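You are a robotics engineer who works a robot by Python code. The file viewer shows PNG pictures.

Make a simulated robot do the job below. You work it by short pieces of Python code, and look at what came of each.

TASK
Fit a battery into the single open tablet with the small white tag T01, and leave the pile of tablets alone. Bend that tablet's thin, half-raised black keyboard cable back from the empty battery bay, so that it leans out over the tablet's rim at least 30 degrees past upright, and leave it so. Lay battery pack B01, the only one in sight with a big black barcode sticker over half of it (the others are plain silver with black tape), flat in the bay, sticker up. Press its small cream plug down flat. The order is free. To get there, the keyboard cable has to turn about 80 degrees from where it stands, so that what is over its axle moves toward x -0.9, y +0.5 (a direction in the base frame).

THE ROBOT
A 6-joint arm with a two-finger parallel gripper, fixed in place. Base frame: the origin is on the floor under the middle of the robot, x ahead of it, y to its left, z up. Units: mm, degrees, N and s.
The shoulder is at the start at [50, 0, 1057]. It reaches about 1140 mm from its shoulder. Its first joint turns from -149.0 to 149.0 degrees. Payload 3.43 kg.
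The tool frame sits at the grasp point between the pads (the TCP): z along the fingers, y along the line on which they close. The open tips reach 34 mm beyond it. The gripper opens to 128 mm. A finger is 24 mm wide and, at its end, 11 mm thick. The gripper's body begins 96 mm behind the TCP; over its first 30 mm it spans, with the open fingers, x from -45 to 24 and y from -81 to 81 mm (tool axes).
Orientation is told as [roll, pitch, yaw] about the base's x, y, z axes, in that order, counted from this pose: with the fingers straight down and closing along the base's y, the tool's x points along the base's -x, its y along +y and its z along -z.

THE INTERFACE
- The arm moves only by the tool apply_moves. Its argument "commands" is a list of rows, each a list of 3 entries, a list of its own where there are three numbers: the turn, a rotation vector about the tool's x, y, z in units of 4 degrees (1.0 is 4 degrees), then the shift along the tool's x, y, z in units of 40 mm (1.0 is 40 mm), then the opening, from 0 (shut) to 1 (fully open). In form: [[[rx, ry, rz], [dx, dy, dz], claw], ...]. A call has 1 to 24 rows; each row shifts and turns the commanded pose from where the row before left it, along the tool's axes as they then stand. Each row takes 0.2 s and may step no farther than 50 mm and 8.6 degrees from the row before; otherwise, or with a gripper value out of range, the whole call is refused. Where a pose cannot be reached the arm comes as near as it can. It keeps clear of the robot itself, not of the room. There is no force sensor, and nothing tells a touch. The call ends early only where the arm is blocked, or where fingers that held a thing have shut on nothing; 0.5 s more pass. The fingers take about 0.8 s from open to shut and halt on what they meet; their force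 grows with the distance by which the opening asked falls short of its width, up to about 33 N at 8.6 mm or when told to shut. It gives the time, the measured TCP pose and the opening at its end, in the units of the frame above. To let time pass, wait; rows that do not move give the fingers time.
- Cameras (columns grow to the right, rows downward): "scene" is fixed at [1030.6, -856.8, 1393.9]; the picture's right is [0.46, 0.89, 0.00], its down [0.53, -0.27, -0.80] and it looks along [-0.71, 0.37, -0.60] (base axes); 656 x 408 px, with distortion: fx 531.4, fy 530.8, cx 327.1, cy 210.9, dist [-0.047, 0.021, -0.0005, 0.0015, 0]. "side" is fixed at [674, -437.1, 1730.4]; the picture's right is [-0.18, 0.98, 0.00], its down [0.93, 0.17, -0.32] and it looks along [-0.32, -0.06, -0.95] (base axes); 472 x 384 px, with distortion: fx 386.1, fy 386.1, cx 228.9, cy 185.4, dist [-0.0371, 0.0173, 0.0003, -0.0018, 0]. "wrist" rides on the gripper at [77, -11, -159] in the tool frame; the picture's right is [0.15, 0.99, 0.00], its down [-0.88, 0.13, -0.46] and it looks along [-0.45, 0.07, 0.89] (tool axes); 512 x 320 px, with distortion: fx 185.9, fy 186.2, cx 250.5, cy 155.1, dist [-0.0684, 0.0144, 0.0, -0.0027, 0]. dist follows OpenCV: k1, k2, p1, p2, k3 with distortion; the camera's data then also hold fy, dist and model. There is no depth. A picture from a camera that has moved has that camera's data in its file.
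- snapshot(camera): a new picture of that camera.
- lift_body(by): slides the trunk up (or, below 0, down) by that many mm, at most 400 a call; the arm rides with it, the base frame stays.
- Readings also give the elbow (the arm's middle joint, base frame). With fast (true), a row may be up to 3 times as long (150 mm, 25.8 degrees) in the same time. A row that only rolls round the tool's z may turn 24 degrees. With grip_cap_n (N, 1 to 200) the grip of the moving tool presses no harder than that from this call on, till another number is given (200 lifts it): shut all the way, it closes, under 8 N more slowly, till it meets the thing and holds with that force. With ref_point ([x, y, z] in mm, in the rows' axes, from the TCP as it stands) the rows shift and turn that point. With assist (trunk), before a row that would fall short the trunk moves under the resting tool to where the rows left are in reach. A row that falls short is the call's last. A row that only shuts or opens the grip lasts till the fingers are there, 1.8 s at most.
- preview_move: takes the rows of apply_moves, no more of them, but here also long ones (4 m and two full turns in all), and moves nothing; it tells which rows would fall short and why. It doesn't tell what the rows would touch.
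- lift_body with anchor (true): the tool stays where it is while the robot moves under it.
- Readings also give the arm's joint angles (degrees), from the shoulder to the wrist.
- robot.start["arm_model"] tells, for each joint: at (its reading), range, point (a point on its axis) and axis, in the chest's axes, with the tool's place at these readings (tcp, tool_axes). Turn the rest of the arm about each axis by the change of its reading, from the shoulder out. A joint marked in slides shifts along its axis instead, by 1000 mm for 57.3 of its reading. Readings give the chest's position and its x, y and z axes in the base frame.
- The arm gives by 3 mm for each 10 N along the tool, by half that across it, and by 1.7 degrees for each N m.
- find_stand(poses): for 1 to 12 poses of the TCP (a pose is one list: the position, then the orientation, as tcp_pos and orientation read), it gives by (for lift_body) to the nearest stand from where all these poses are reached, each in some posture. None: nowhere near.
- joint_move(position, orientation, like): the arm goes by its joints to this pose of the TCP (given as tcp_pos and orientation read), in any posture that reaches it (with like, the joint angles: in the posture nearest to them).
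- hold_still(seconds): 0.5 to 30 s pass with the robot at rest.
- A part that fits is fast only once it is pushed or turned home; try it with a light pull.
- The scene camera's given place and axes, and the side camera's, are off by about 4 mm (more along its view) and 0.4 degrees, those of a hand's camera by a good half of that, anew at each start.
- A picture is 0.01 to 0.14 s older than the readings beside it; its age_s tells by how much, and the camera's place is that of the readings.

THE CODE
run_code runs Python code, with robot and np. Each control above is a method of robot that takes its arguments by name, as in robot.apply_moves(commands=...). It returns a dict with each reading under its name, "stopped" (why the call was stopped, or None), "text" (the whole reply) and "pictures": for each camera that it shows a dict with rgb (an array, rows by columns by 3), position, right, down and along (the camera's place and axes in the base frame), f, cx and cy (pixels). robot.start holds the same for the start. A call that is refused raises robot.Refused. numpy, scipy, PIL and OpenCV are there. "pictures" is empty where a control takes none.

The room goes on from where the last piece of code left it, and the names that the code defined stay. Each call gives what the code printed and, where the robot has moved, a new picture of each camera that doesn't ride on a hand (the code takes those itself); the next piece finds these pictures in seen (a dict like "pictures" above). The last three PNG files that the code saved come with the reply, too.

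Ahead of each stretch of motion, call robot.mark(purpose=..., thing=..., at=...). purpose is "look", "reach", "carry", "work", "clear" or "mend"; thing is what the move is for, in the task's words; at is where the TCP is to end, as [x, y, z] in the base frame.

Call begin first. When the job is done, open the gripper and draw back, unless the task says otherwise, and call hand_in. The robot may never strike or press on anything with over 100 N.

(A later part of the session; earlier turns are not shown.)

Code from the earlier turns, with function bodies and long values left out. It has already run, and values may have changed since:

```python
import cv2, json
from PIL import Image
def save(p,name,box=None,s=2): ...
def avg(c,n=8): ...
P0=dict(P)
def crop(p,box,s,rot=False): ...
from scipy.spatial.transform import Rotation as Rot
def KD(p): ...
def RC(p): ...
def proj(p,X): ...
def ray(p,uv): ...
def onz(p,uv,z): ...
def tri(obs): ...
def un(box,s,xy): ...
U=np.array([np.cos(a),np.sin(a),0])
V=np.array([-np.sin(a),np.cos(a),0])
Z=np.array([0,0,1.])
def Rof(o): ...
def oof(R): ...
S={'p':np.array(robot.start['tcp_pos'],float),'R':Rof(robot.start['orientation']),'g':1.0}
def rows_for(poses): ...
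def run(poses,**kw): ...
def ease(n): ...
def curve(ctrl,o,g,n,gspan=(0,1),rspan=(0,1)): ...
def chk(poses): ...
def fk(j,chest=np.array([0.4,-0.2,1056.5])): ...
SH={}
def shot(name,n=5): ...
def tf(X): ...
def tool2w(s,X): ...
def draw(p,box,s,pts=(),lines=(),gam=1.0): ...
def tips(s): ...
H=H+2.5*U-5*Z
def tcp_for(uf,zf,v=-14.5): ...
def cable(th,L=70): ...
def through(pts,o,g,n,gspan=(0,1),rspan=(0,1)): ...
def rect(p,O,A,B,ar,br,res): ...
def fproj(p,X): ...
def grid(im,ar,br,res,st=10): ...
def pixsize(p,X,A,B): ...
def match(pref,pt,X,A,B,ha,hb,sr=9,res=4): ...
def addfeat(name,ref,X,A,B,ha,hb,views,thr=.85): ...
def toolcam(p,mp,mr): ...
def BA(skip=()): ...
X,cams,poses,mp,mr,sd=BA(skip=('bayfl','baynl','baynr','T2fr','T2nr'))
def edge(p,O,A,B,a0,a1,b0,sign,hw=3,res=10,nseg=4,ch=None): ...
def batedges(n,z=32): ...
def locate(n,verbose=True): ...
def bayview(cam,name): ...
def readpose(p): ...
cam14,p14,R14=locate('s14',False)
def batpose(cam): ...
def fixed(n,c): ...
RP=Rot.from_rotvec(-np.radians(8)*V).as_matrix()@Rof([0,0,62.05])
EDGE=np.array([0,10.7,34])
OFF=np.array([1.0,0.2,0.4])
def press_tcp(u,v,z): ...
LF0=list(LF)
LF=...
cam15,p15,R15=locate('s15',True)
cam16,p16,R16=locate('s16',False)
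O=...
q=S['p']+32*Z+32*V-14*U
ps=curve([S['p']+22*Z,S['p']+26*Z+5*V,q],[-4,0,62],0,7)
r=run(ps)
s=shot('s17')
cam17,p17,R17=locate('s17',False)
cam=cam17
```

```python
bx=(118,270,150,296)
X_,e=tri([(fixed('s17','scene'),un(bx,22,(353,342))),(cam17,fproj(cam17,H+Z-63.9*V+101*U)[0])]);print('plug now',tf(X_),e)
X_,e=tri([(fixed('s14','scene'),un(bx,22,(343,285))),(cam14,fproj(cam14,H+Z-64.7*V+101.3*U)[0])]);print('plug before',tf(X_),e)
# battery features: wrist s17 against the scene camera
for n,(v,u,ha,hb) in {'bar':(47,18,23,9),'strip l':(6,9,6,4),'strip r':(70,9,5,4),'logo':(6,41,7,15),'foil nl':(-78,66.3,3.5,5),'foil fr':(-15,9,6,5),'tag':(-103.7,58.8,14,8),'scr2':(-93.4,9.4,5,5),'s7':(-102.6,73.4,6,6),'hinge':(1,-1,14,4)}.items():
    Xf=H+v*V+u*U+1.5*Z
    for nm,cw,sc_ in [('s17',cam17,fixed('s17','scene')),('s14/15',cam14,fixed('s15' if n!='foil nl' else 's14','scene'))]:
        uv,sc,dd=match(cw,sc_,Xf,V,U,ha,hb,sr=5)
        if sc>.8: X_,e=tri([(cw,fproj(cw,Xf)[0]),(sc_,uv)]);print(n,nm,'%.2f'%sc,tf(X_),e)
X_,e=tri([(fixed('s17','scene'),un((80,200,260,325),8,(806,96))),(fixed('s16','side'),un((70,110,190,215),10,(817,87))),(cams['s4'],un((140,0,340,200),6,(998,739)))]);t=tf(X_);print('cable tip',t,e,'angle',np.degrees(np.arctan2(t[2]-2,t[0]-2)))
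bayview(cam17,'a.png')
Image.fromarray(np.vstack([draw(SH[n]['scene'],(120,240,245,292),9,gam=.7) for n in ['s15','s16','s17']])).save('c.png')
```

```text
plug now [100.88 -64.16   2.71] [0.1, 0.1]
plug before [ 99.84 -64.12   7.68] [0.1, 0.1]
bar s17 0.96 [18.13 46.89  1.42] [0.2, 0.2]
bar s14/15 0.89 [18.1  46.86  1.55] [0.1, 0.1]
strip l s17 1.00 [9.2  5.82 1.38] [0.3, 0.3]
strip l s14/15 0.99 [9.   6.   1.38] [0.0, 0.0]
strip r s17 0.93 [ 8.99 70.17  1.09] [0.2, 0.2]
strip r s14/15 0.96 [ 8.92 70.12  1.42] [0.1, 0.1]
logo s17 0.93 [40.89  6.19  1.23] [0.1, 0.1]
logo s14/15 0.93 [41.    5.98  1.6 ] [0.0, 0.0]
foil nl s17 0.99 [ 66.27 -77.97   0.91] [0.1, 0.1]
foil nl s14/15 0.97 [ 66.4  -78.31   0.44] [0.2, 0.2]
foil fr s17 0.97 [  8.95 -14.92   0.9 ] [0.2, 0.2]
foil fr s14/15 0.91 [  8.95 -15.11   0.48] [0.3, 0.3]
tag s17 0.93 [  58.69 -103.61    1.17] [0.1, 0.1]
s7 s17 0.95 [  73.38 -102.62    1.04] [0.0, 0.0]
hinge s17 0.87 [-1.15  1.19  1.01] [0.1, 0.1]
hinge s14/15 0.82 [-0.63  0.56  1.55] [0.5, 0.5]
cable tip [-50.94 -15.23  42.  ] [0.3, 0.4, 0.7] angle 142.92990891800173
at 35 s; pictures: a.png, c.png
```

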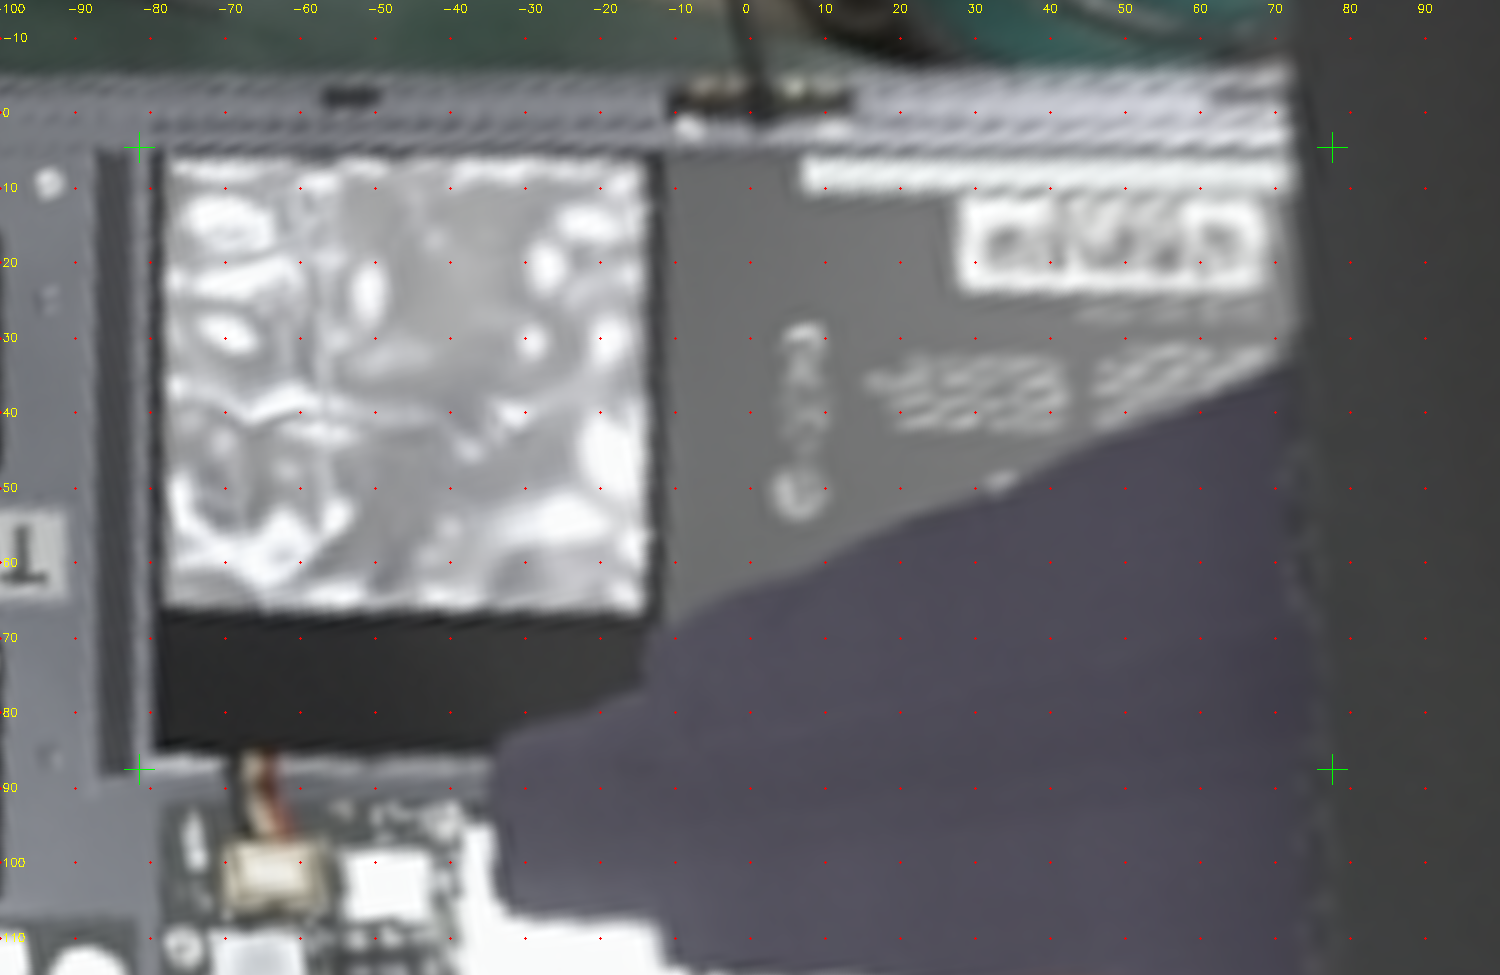

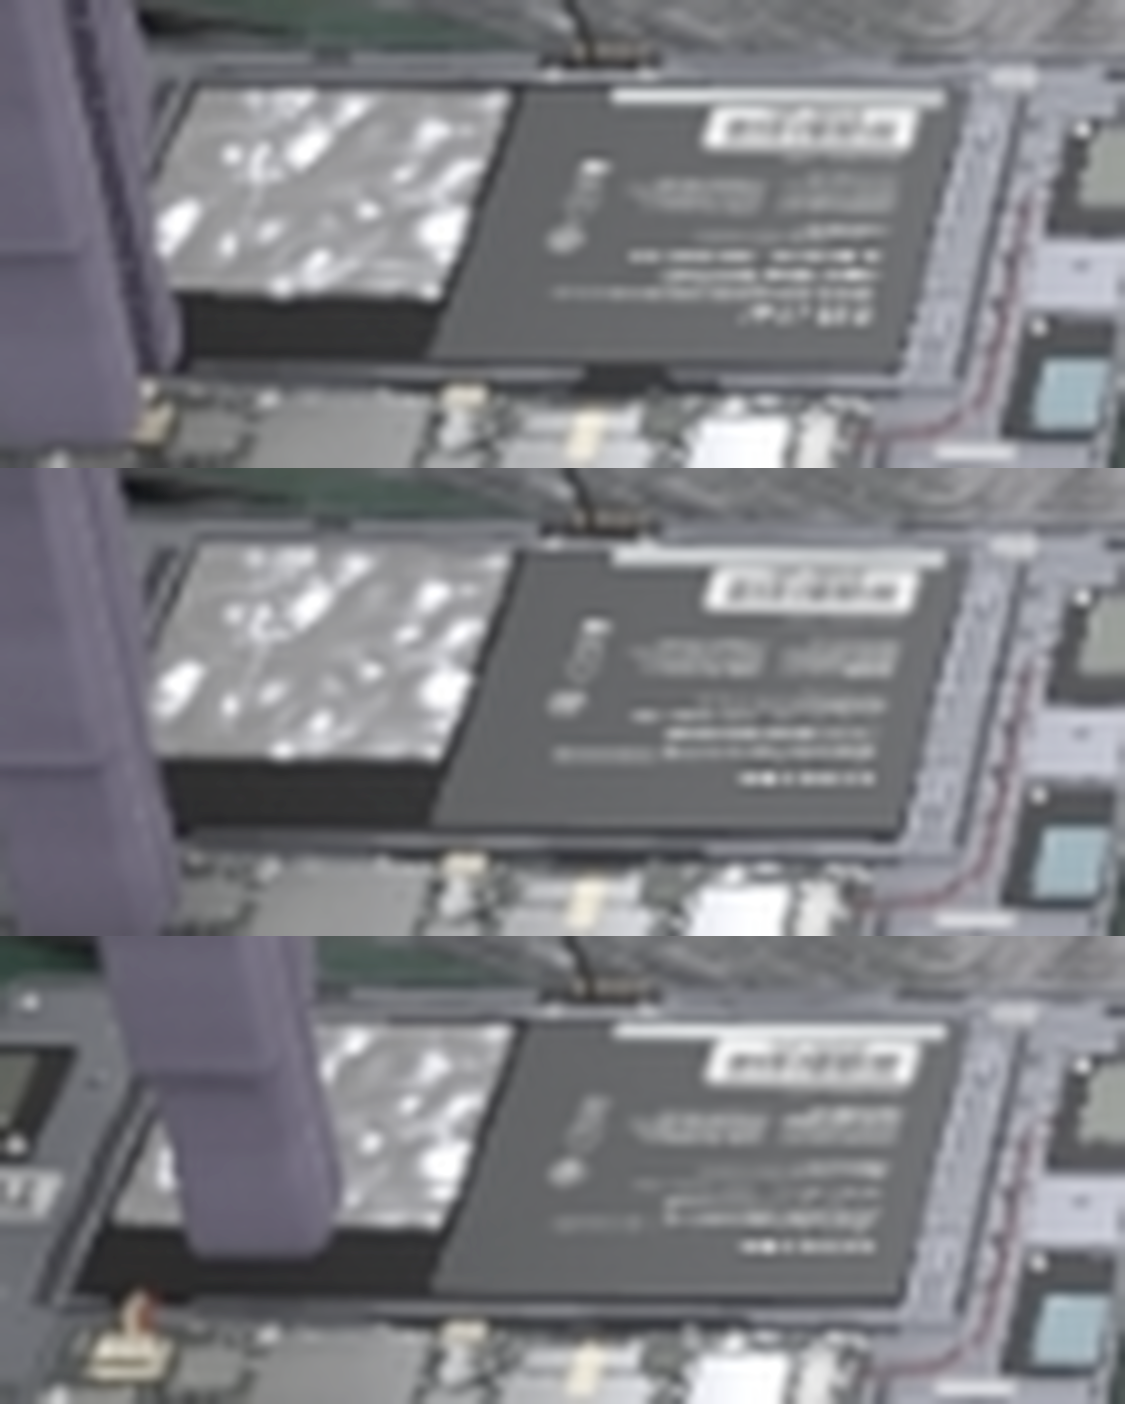

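```python
def at_u(p,uv,u):
    d=ray(p,uv);t=((H+u*U-p['position'])@U)/(d@U);return tf(p['position']+t*d)
sc_=fixed('s17','scene')
for n,xy,u in [('ear l',(300,325),96.9),('ear r',(460,325),96.9),('floor rear',(380,340),96.9),('front',(345,422),106.5),('plug rear',(305,312),97.4),('plug front',(345,370),104.2),('plug front bottom',(345,393),104.2)]: print(n,at_u(sc_,un(bx,22,xy),u))
def big(n,c,box,s):
    im=np.clip(SH[n][c]['rgb'],0,255)[box[1]:box[3],box[0]:box[2]].astype(np.uint8);return cv2.resize(im,None,fx=s,fy=s,interpolation=cv2.INTER_NEAREST)
Image.fromarray(np.hstack([big(n,'scene',(126,274,143,293),20) for n in ['s0','s13','s14','s17']])).save('a.png')
ims=[grid(rect(c_,H+z*Z,V,U,(-78,-50),(82,112),12),(-78,-50),(82,112),12,st=5) for c_,z in [(cams['s2'],0),(cams['s3'],0),(cams['s4'],0),(cam17,2.3)]]
Image.fromarray(np.hstack(ims)).save('b.png')
Image.fromarray(np.hstack([draw(SH[n]['scene'],b,22,gam=.8) for n,b in [('s0',(429,352,451,374)),('s7',(429,352,451,374)),('s8',(425,337,447,359))]])).save('c.png')
```

```text
ear l [ 96.9  -69.84   0.54]
ear r [ 96.9  -57.52   0.79]
floor rear [ 96.9  -64.03  -0.91]
front [106.5  -63.56  -0.01]
plug rear [ 97.4  -68.88   2.4 ]
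plug front [104.2  -63.56   3.14]
plug front bottom [104.2  -64.1    0.73]
at 35 s; pictures: a.png, b.png, c.png
```

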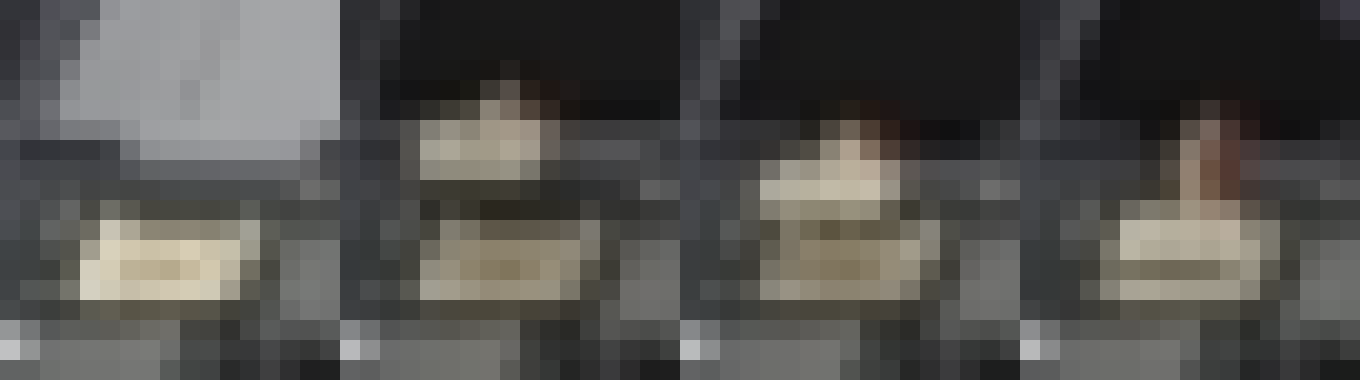

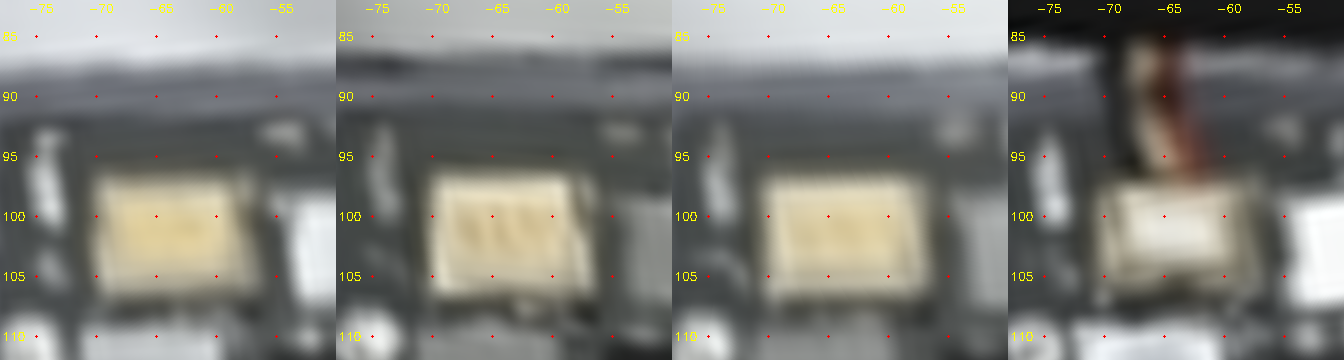

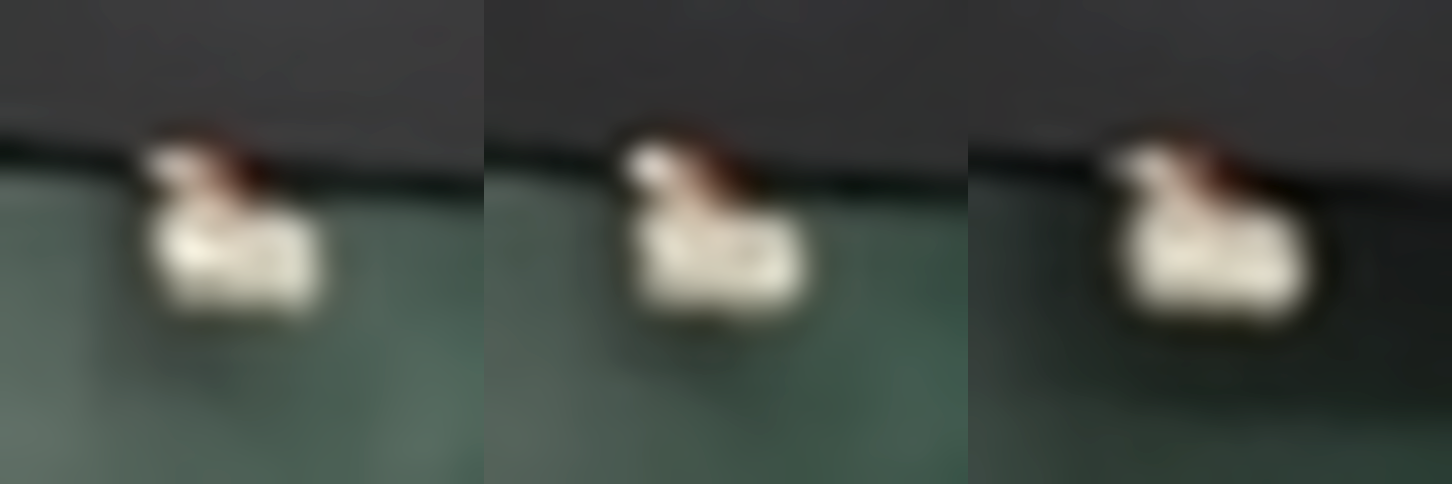

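```python
q=S['p']+130*Z+45*V-25*U
robot.mark(purpose='clear',thing='tablet T01',at=[float(x) for x in q])
ps=curve([S['p']+45*Z+25*V-10*U,q],[0,0,62],1.0,8,gspan=(0,.8));chk(ps)
r=run(ps)
s=shot('s18')
Image.fromarray(draw(s['scene'],(80,200,260,325),8,gam=.8)).save('a.png')
Image.fromarray(draw(s['wrist'],(180,50,340,200),8)).save('b.png')
dd=[np.abs(SH['s18'][c]['rgb']/SH['s18'][c]['rgb'].mean()-P0[c]['rgb']/P0[c]['rgb'].mean()).mean(2)[:384]*300 for c in('scene','side')]
Image.fromarray(np.clip(np.hstack(dd),0,255).astype(np.uint8)).save('c.png')
```

```text
8 max step 28.571152219291164 0.8151107106549871
every row is in reach
cmd [ 331.26 -769.05  960.26] [ 0.  0. 62.] | got [331.9, -768.9, 962.3] [-0.3, 0.2, 61.9] 128.0 t 36.8 stopped None
at 37 s; pictures: scene, side, a.png, b.png, c.png
```

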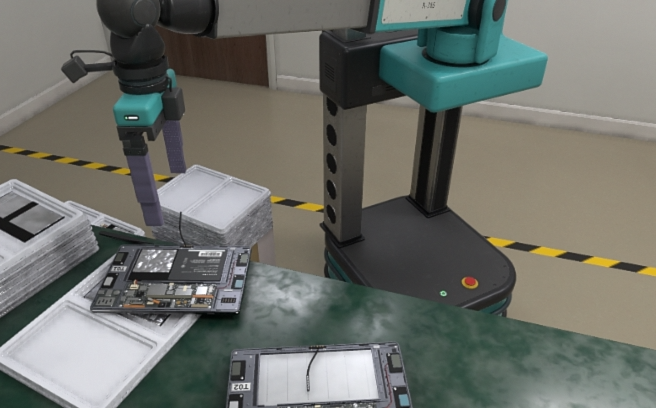

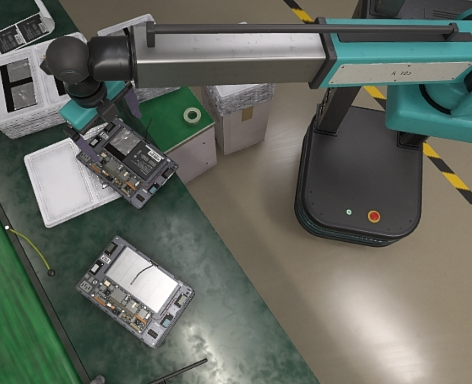

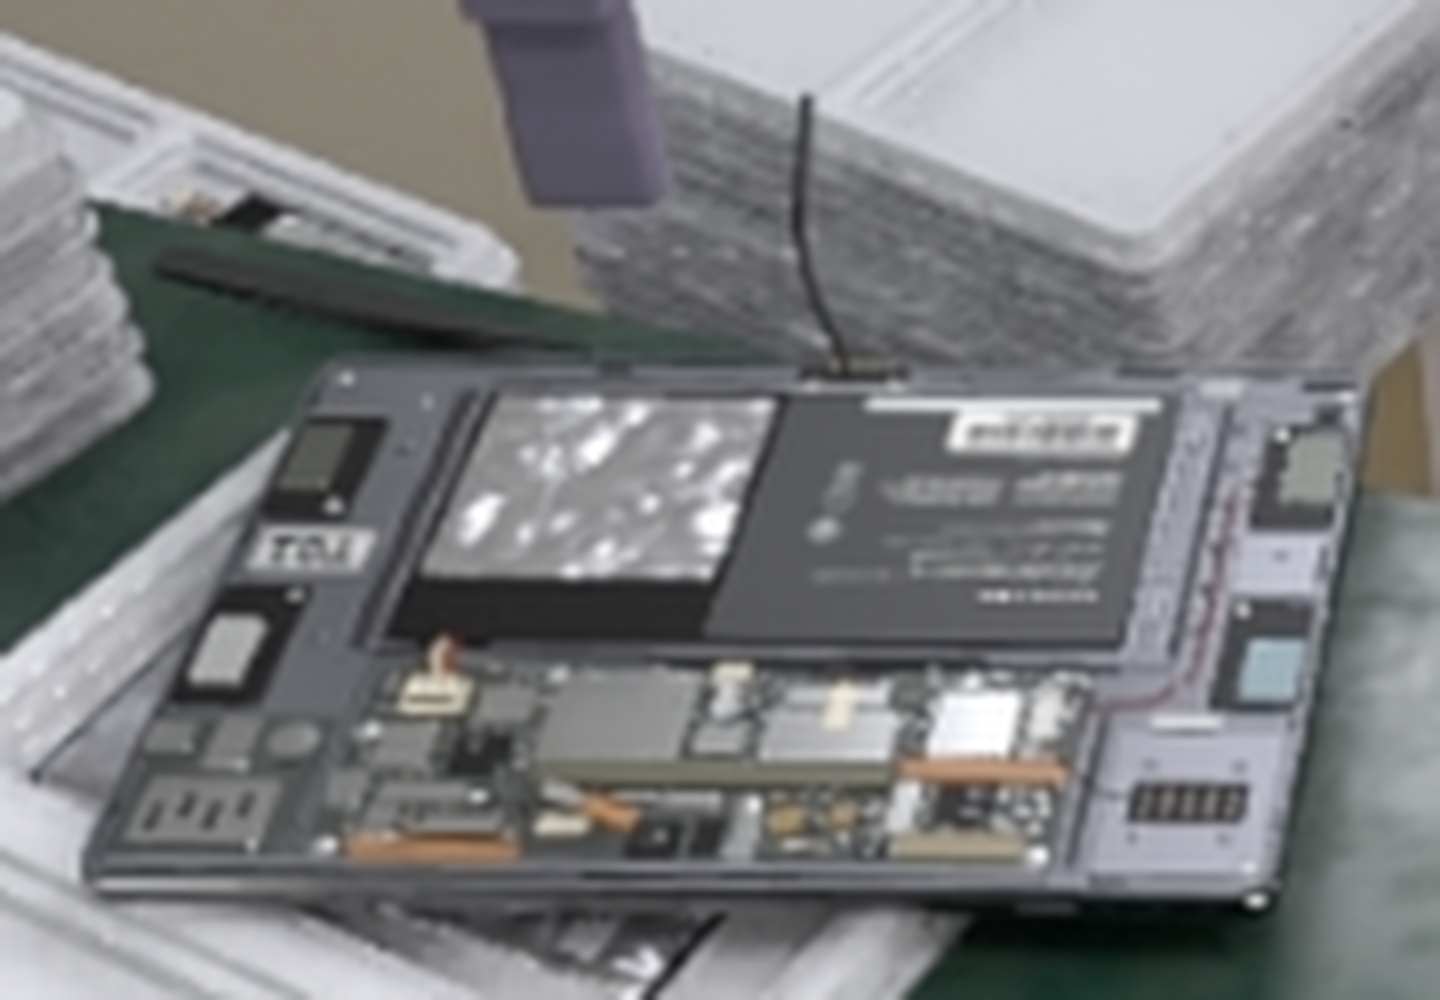

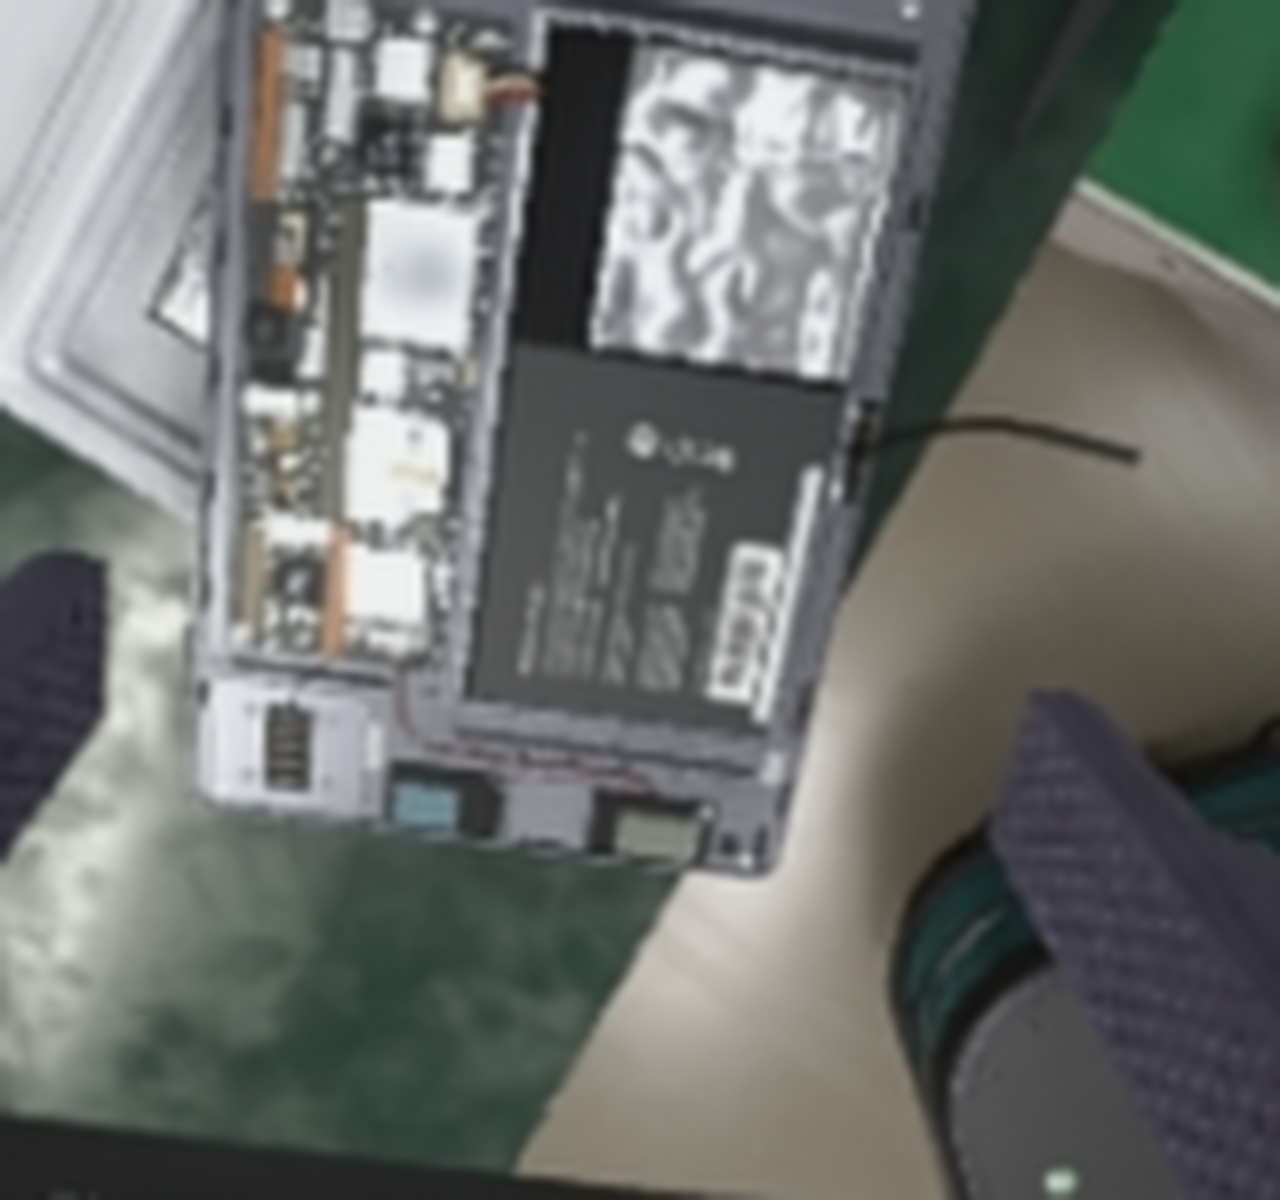

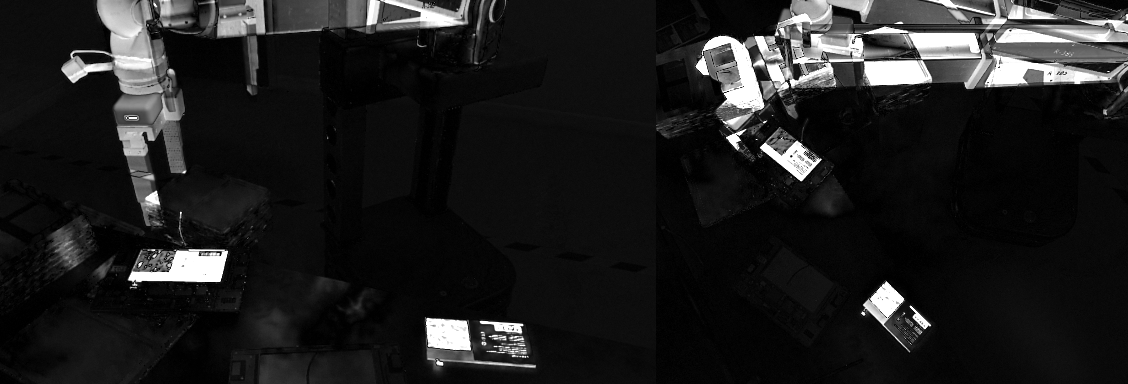

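Request:
hand_in()

```text
Handed in.
```

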